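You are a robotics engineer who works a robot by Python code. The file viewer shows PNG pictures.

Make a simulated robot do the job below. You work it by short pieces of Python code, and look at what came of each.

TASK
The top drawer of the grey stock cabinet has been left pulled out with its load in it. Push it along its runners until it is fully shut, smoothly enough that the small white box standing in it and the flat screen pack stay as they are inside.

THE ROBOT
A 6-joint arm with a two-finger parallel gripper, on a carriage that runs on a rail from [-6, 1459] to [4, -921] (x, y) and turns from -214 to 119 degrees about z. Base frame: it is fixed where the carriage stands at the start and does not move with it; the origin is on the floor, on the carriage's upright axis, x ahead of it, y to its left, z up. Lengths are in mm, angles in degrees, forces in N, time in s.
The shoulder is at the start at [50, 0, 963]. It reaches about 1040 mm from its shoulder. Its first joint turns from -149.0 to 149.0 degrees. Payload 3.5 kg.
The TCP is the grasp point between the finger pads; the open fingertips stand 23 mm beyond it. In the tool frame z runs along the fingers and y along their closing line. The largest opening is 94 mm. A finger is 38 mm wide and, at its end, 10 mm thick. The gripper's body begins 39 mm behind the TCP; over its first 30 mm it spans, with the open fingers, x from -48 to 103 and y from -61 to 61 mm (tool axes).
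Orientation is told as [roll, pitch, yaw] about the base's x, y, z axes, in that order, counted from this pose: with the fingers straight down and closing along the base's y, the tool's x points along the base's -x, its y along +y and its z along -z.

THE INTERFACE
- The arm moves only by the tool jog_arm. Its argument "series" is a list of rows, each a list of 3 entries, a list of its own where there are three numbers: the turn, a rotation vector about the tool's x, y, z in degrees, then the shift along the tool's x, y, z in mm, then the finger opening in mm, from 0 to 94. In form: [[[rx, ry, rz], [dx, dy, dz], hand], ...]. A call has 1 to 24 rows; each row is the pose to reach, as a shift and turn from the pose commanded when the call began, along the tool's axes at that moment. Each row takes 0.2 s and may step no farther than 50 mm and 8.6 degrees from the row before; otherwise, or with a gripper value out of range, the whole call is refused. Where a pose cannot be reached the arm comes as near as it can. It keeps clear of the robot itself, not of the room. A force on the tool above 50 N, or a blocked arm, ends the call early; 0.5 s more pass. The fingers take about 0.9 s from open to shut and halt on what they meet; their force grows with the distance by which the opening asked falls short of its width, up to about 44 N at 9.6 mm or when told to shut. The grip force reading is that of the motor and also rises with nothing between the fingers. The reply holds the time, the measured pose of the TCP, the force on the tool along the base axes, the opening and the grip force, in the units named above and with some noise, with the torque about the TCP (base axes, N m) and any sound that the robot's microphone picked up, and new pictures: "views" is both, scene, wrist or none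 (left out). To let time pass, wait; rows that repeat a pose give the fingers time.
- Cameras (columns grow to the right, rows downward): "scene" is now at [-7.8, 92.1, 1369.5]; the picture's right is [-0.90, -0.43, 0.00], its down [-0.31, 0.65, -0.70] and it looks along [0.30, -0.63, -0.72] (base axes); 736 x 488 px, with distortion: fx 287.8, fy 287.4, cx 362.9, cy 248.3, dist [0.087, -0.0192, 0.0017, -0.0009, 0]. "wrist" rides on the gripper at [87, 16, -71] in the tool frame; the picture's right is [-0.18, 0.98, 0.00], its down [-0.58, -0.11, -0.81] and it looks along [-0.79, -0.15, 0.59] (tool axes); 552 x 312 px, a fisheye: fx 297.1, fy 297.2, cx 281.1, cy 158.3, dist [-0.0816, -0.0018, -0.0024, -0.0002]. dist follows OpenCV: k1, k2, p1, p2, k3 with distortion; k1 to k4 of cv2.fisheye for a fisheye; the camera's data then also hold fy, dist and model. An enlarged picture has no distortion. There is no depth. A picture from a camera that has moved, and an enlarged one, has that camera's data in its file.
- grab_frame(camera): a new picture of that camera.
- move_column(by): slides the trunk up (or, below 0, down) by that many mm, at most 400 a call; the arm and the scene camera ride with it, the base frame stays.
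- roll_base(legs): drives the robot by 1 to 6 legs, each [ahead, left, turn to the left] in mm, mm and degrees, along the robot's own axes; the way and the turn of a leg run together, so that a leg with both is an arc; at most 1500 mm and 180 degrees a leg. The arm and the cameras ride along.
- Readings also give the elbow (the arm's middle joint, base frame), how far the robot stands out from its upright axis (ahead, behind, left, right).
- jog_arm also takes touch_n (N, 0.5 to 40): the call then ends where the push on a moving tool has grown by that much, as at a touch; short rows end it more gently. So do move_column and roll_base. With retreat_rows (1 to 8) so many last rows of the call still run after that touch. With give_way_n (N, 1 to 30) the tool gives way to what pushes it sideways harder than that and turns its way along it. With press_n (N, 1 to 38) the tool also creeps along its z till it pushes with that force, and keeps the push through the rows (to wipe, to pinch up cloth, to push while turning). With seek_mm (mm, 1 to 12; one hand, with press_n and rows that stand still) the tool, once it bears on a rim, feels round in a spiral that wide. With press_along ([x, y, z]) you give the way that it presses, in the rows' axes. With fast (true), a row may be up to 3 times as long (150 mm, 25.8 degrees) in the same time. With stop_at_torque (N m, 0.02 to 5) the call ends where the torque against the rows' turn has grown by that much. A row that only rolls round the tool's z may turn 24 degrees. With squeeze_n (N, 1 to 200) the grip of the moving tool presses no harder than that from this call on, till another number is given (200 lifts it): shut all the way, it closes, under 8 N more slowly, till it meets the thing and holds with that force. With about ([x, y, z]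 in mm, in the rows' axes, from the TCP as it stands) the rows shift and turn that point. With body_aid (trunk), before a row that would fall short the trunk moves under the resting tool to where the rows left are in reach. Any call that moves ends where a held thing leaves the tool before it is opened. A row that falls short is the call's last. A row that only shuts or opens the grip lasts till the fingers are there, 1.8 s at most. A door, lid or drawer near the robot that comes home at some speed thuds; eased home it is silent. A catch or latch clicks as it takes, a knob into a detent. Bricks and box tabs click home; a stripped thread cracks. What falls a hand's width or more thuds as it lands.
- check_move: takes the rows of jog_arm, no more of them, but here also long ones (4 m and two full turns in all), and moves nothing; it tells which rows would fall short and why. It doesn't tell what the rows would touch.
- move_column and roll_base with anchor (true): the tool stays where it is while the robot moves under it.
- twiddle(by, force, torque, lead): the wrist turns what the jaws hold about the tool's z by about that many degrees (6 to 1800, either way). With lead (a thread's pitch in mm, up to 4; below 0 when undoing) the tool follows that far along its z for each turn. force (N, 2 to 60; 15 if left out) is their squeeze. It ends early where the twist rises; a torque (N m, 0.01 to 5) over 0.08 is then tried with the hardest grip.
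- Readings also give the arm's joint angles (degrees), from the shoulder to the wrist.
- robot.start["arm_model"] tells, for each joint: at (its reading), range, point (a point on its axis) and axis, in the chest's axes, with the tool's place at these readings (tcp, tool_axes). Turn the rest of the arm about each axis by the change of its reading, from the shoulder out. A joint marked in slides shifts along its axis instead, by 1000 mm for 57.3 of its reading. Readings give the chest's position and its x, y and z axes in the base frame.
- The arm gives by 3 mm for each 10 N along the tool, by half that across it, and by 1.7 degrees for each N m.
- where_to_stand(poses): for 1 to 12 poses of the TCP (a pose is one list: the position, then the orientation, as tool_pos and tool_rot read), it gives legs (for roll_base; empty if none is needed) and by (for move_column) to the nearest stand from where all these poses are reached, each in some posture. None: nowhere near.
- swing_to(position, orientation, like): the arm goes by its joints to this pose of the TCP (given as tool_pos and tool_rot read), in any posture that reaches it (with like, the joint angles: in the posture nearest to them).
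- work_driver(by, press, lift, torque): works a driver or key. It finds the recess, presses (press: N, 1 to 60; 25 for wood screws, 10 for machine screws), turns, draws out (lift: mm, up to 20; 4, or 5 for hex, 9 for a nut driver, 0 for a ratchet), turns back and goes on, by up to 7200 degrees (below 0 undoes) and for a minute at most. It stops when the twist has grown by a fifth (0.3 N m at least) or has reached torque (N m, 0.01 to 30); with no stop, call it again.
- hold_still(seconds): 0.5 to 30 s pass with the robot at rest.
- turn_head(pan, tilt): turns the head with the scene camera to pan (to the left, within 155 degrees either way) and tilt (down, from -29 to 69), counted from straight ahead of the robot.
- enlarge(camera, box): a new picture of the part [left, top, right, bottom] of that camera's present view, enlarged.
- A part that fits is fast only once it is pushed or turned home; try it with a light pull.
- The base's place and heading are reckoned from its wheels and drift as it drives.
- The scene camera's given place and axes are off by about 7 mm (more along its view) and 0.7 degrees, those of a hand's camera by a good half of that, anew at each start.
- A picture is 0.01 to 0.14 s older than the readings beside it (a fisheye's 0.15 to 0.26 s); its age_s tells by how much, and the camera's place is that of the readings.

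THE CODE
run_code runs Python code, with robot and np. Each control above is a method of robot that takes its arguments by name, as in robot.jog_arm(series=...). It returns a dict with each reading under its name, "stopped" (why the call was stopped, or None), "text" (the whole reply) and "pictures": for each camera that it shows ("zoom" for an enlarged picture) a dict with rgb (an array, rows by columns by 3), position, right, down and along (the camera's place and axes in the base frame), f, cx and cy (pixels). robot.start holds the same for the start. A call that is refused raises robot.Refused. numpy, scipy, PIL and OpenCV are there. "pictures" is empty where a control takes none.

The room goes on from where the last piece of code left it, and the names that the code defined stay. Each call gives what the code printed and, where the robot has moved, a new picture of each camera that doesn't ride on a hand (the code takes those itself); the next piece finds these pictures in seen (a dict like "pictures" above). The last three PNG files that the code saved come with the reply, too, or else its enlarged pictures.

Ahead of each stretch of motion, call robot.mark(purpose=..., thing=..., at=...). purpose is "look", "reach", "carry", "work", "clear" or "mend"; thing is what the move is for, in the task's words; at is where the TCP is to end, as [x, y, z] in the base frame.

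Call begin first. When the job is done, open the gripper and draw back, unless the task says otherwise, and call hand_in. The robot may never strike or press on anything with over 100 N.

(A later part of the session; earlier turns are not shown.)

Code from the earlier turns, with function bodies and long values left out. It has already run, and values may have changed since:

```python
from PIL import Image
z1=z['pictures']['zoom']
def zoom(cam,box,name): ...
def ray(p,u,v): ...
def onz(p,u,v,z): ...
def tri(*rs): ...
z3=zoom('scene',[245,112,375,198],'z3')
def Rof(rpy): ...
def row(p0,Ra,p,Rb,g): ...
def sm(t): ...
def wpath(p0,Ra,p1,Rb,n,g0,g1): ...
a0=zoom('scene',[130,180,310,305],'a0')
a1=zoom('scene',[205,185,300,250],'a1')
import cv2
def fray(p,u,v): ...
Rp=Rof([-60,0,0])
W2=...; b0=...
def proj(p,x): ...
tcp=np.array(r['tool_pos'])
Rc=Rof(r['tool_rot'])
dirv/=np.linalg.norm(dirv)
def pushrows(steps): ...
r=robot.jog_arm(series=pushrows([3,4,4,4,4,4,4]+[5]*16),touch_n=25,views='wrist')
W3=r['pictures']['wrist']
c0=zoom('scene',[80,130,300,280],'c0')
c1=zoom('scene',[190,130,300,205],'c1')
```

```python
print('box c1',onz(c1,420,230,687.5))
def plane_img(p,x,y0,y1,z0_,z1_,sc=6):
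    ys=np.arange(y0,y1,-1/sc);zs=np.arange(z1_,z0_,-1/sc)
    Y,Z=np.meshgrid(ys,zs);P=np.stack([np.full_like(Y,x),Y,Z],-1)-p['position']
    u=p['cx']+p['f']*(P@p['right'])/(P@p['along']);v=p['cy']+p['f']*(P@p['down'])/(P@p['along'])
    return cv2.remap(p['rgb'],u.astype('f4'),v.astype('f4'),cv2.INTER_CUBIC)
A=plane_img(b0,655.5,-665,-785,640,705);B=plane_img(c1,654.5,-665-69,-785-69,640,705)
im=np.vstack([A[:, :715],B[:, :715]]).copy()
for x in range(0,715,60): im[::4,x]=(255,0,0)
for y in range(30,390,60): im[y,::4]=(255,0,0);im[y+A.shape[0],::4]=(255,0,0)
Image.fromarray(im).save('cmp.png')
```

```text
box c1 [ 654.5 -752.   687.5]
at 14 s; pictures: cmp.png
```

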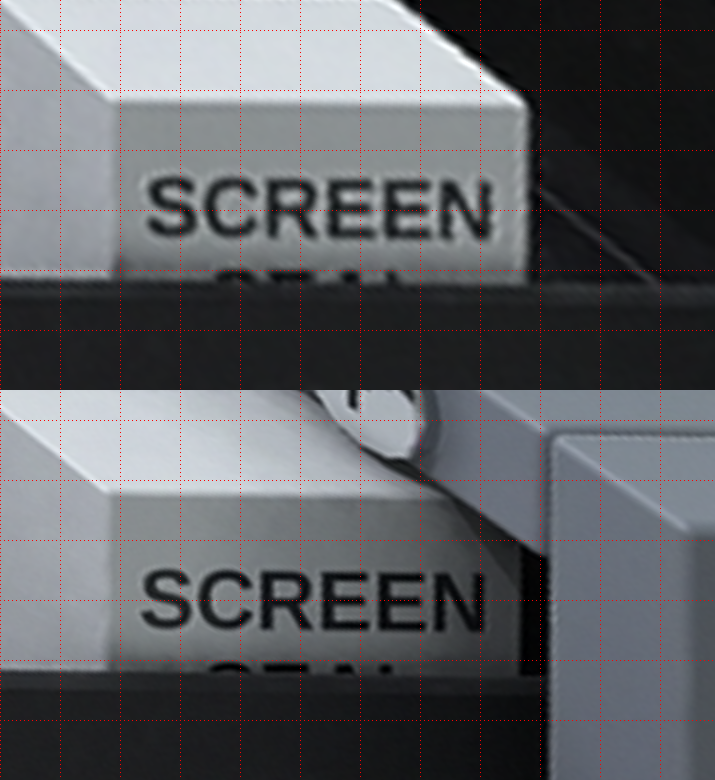

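```python
robot.mark(purpose='work',thing='top drawer of the grey stock cabinet',at=[781,-783,671])
steps=[3,5]+[38]*6+[4,3]+[2.5]*4+[2]*10
print(len(steps),sum(steps),robot.check_move(series=pushrows(steps))['text'])
r=robot.jog_arm(series=pushrows(steps),touch_n=14,views='wrist');print(r['text'])
W4=r['pictures']['wrist']
Image.fromarray(W4['rgb']).resize((1104,624),Image.LANCZOS).save('w4.png')
d0=zoom('scene',[80,110,330,280],'d0')
d1=zoom('scene',[185,125,305,215],'d1')
```

```text
24 273.0 every row is in reach
t: 26.3
tool_pos: [780.1, -789.6, 670.9]
tool_rot: [-60.0, 0.1, 0.0]
wrist_force: [-0.6, 4.0, -0.9]
moment: [0.03, 0.04, 0.03]
finger_gap: 0.0
grip_force: 34.1
joint angles: [28.3, 0.0, 12.8, 11.7, -56.6, -65.7, -15.2]
elbow: [690.2, -594.2, 758.3]
joints allow a turn about the tool's z of: [180.0, -150.0]
trunk travel left (down, up): [-283.0, 687.0]
robot x, y, heading: [-0.5, -249.2, 0.2]
stands out: [827.0, 287.0, 1920.0, 881.0]
chest position: [0.8, -251.3, 756.7]
chest axes: [[1.0, 0.0011, 0.0], [-0.0011, 1.0, -0.0001], [0.0, 0.0001, 1.0]]
head pan, tilt: [-64.5, 45.9]
heard: click
stopped in row 22: the force on the tool changed by as much as was asked; the commanded pose now lies on the row's line, as far along as the tool got
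d0 {'position': array([  -6.8, -157.9, 1163.8]), 'right': array([-0.9, -0.4,  0. ]), 'down': array([-0.3,  0.6, -0.7]), 'along': array([ 0.3, -0.6, -0.7]), 'f': 834.2, 'cx': 800.2, 'cy': 394.5, 'age_s': 0.039} (486, 736, 3)
d1 {'position': array([  -6.8, -157.9, 1163.8]), 'right': array([-0.9, -0.4,  0. ]), 'down': array([-0.3,  0.6, -0.7]), 'along': array([ 0.3, -0.6, -0.7]), 'f': 1572.8, 'cx': 994.9, 'cy': 664.1, 'age_s': 0.039} (486, 736, 3)
at 26 s; pictures: scene, w4.png, d0.png, d1.png
```

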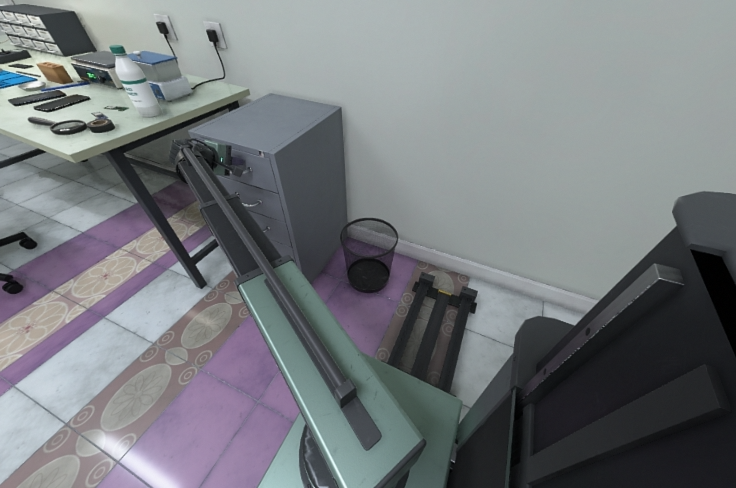

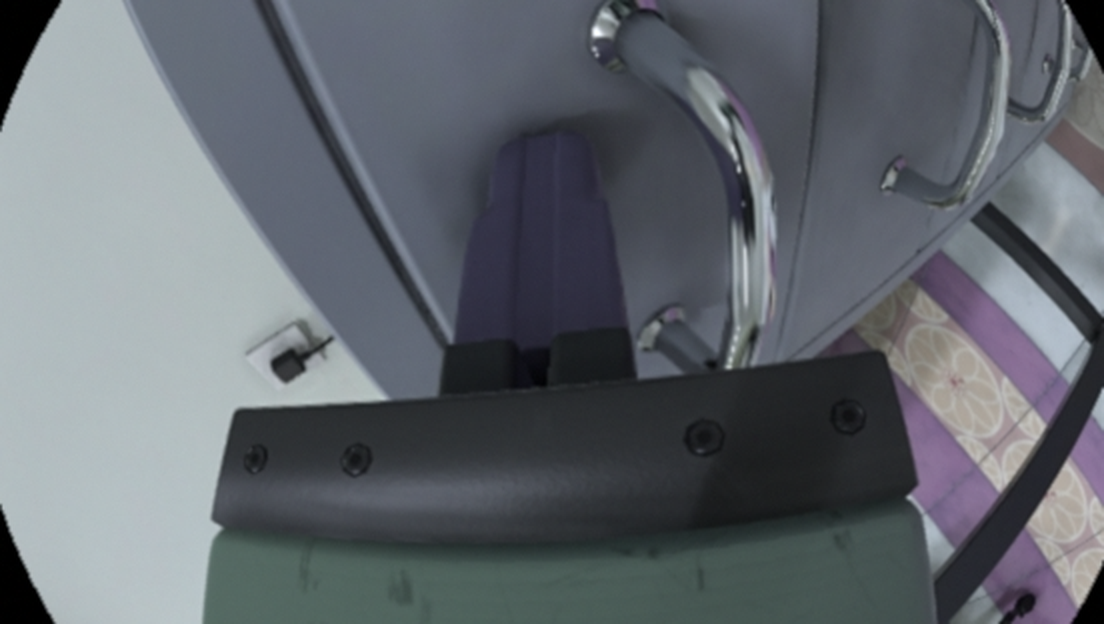

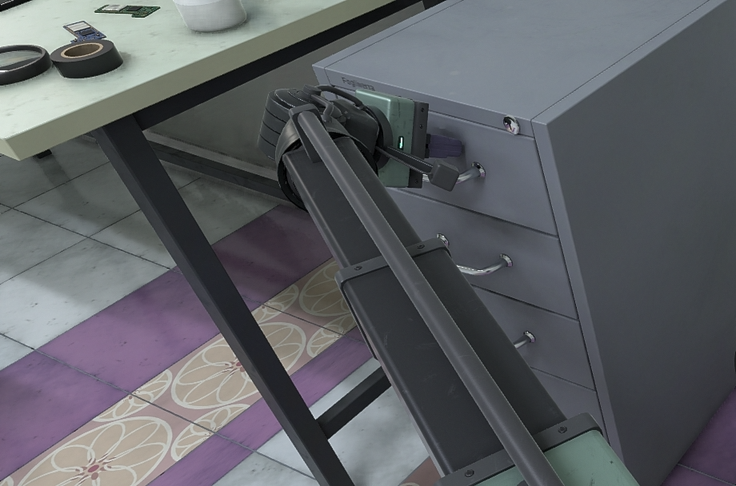

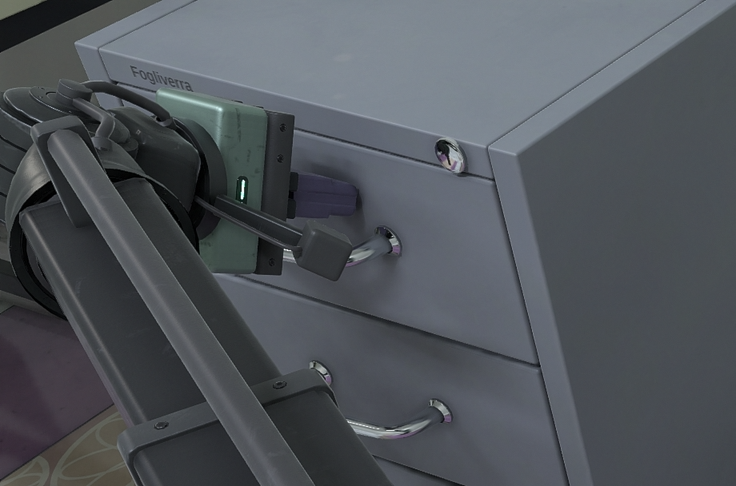

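```python
e0=zoom('scene',[245,145,300,205],'e0')
print(onz(d1,517,155,710.9),'cabinet corner before: [613.8 -806.4]')
```

```text
e0 {'position': array([  -6.8, -157.9, 1163.8]), 'right': array([-0.9, -0.4,  0. ]), 'down': array([-0.3,  0.6, -0.7]), 'along': array([ 0.3, -0.6, -0.7]), 'f': 2360.2, 'cx': 1097.8, 'cy': 837.4, 'age_s': 0.039} (486, 736, 3)
[ 613.4 -806.5  710.9] cabinet corner before: [613.8 -806.4]
at 26 s; pictures: e0.png
```

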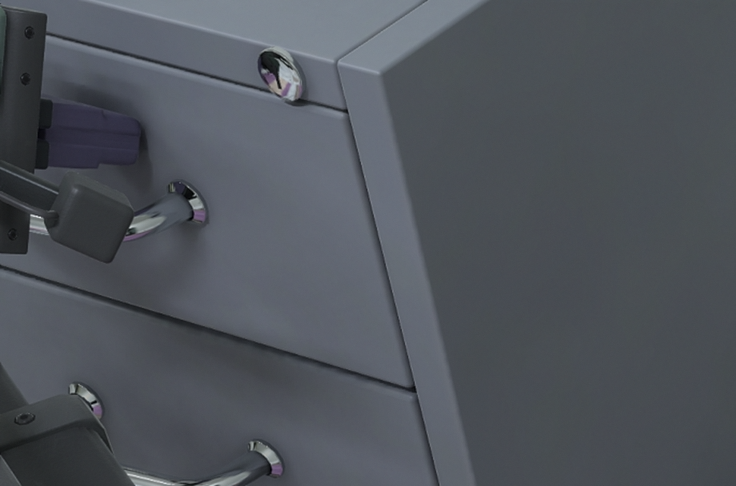

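```python
tcp=np.array(r['tool_pos']);back=np.array([0,200.,0]);N=10
rows=[[[0,0,0],(Rp.T@(back*sm(i/N))).tolist(),94 if 200*sm(i/N)>60 else 0] for i in range(1,N+1)]
c=robot.check_move(series=rows)['text'];print(c)
robot.mark(purpose='clear',thing='top drawer of the grey stock cabinet',at=(tcp+back).tolist())
r=robot.jog_arm(series=rows,views='wrist');print(r['text'])
Image.fromarray(r['pictures']['wrist']['rgb']).resize((1104,624),Image.LANCZOS).save('w5.png')
f1=zoom('scene',[185,125,305,215],'f1')
f0=zoom('scene',[100,40,400,300],'f0')
```

```text
every row is in reach
t: 28.7
tool_pos: [781.9, -591.1, 670.7]
tool_rot: [-60.1, -0.2, 0.2]
wrist_force: [-0.1, 0.2, 0.2]
moment: [0.02, -0.02, -0.05]
finger_gap: 93.5
grip_force: 0.0
joint angles: [14.8, 0.0, 10.7, 9.7, -59.3, -77.0, -7.4]
elbow: [683.4, -415.3, 756.9]
joints allow a turn about the tool's z of: [180.0, -160.0]
trunk travel left (down, up): [-283.0, 687.0]
robot x, y, heading: [-0.5, -249.1, 0.2]
stands out: [828.0, 287.0, 1919.0, 881.0]
chest position: [0.8, -251.3, 756.7]
chest axes: [[1.0, 0.0015, 0.0], [-0.0015, 1.0, 0.0], [0.0, 0.0, 1.0]]
head pan, tilt: [-64.5, 45.9]
f1 {'position': array([  -6.8, -158. , 1163.9]), 'right': array([-0.9, -0.4,  0. ]), 'down': array([-0.3,  0.6, -0.7]), 'along': array([ 0.3, -0.6, -0.7]), 'f': 1572.8, 'cx': 994.9, 'cy': 664.1, 'age_s': 0.035} (486, 736, 3)
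f0 {'position': array([  -6.8, -158. , 1163.9]), 'right': array([-0.9, -0.4,  0. ]), 'down': array([-0.3,  0.6, -0.7]), 'along': array([ 0.3, -0.6, -0.7]), 'f': 553.3, 'cx': 571.1, 'cy': 387.3, 'age_s': 0.035} (486, 736, 3)
at 29 s; pictures: scene, w5.png, f1.png, f0.png
```

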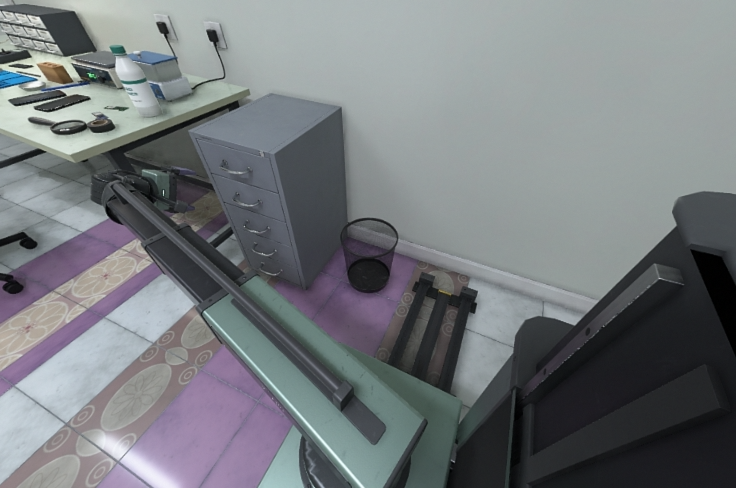

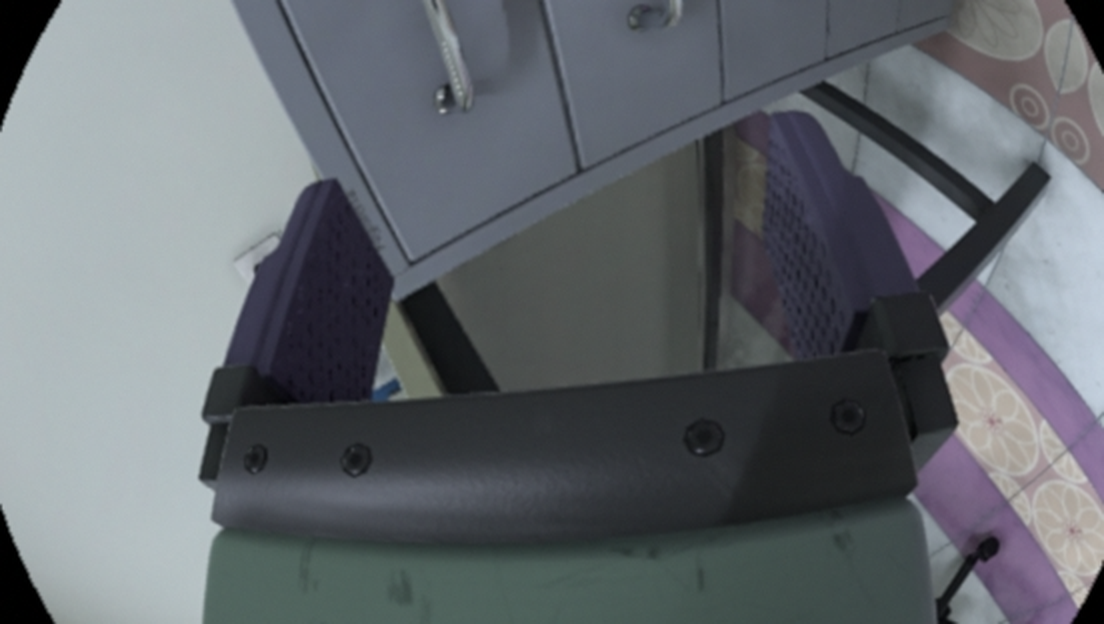

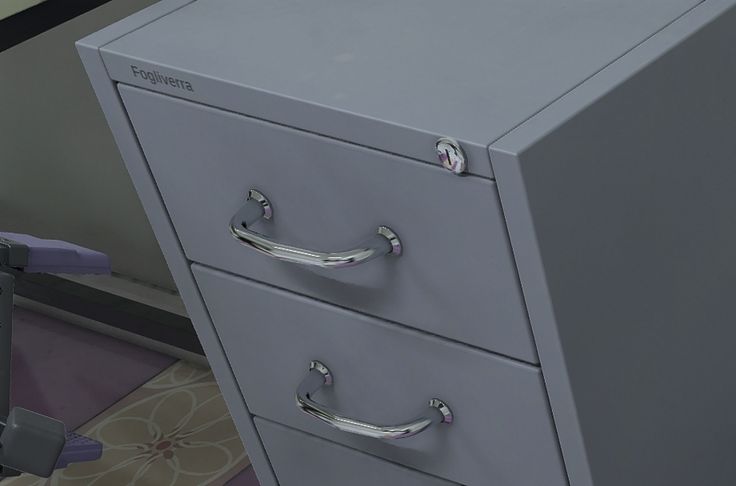

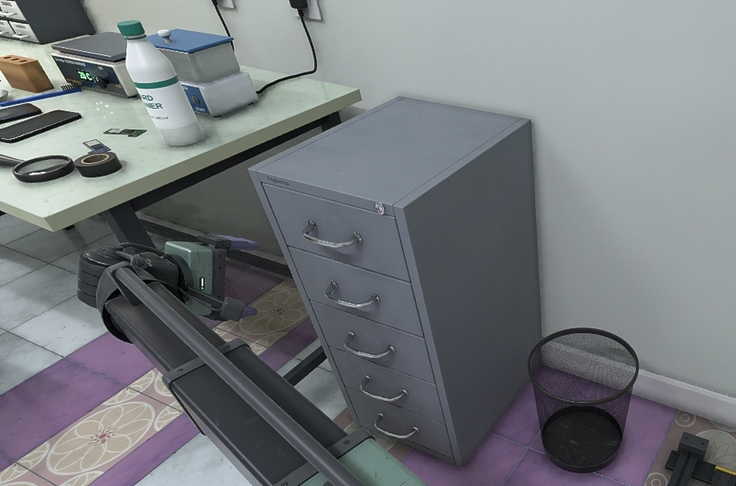

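Request:
hand_in()

```text
Handed in.
```

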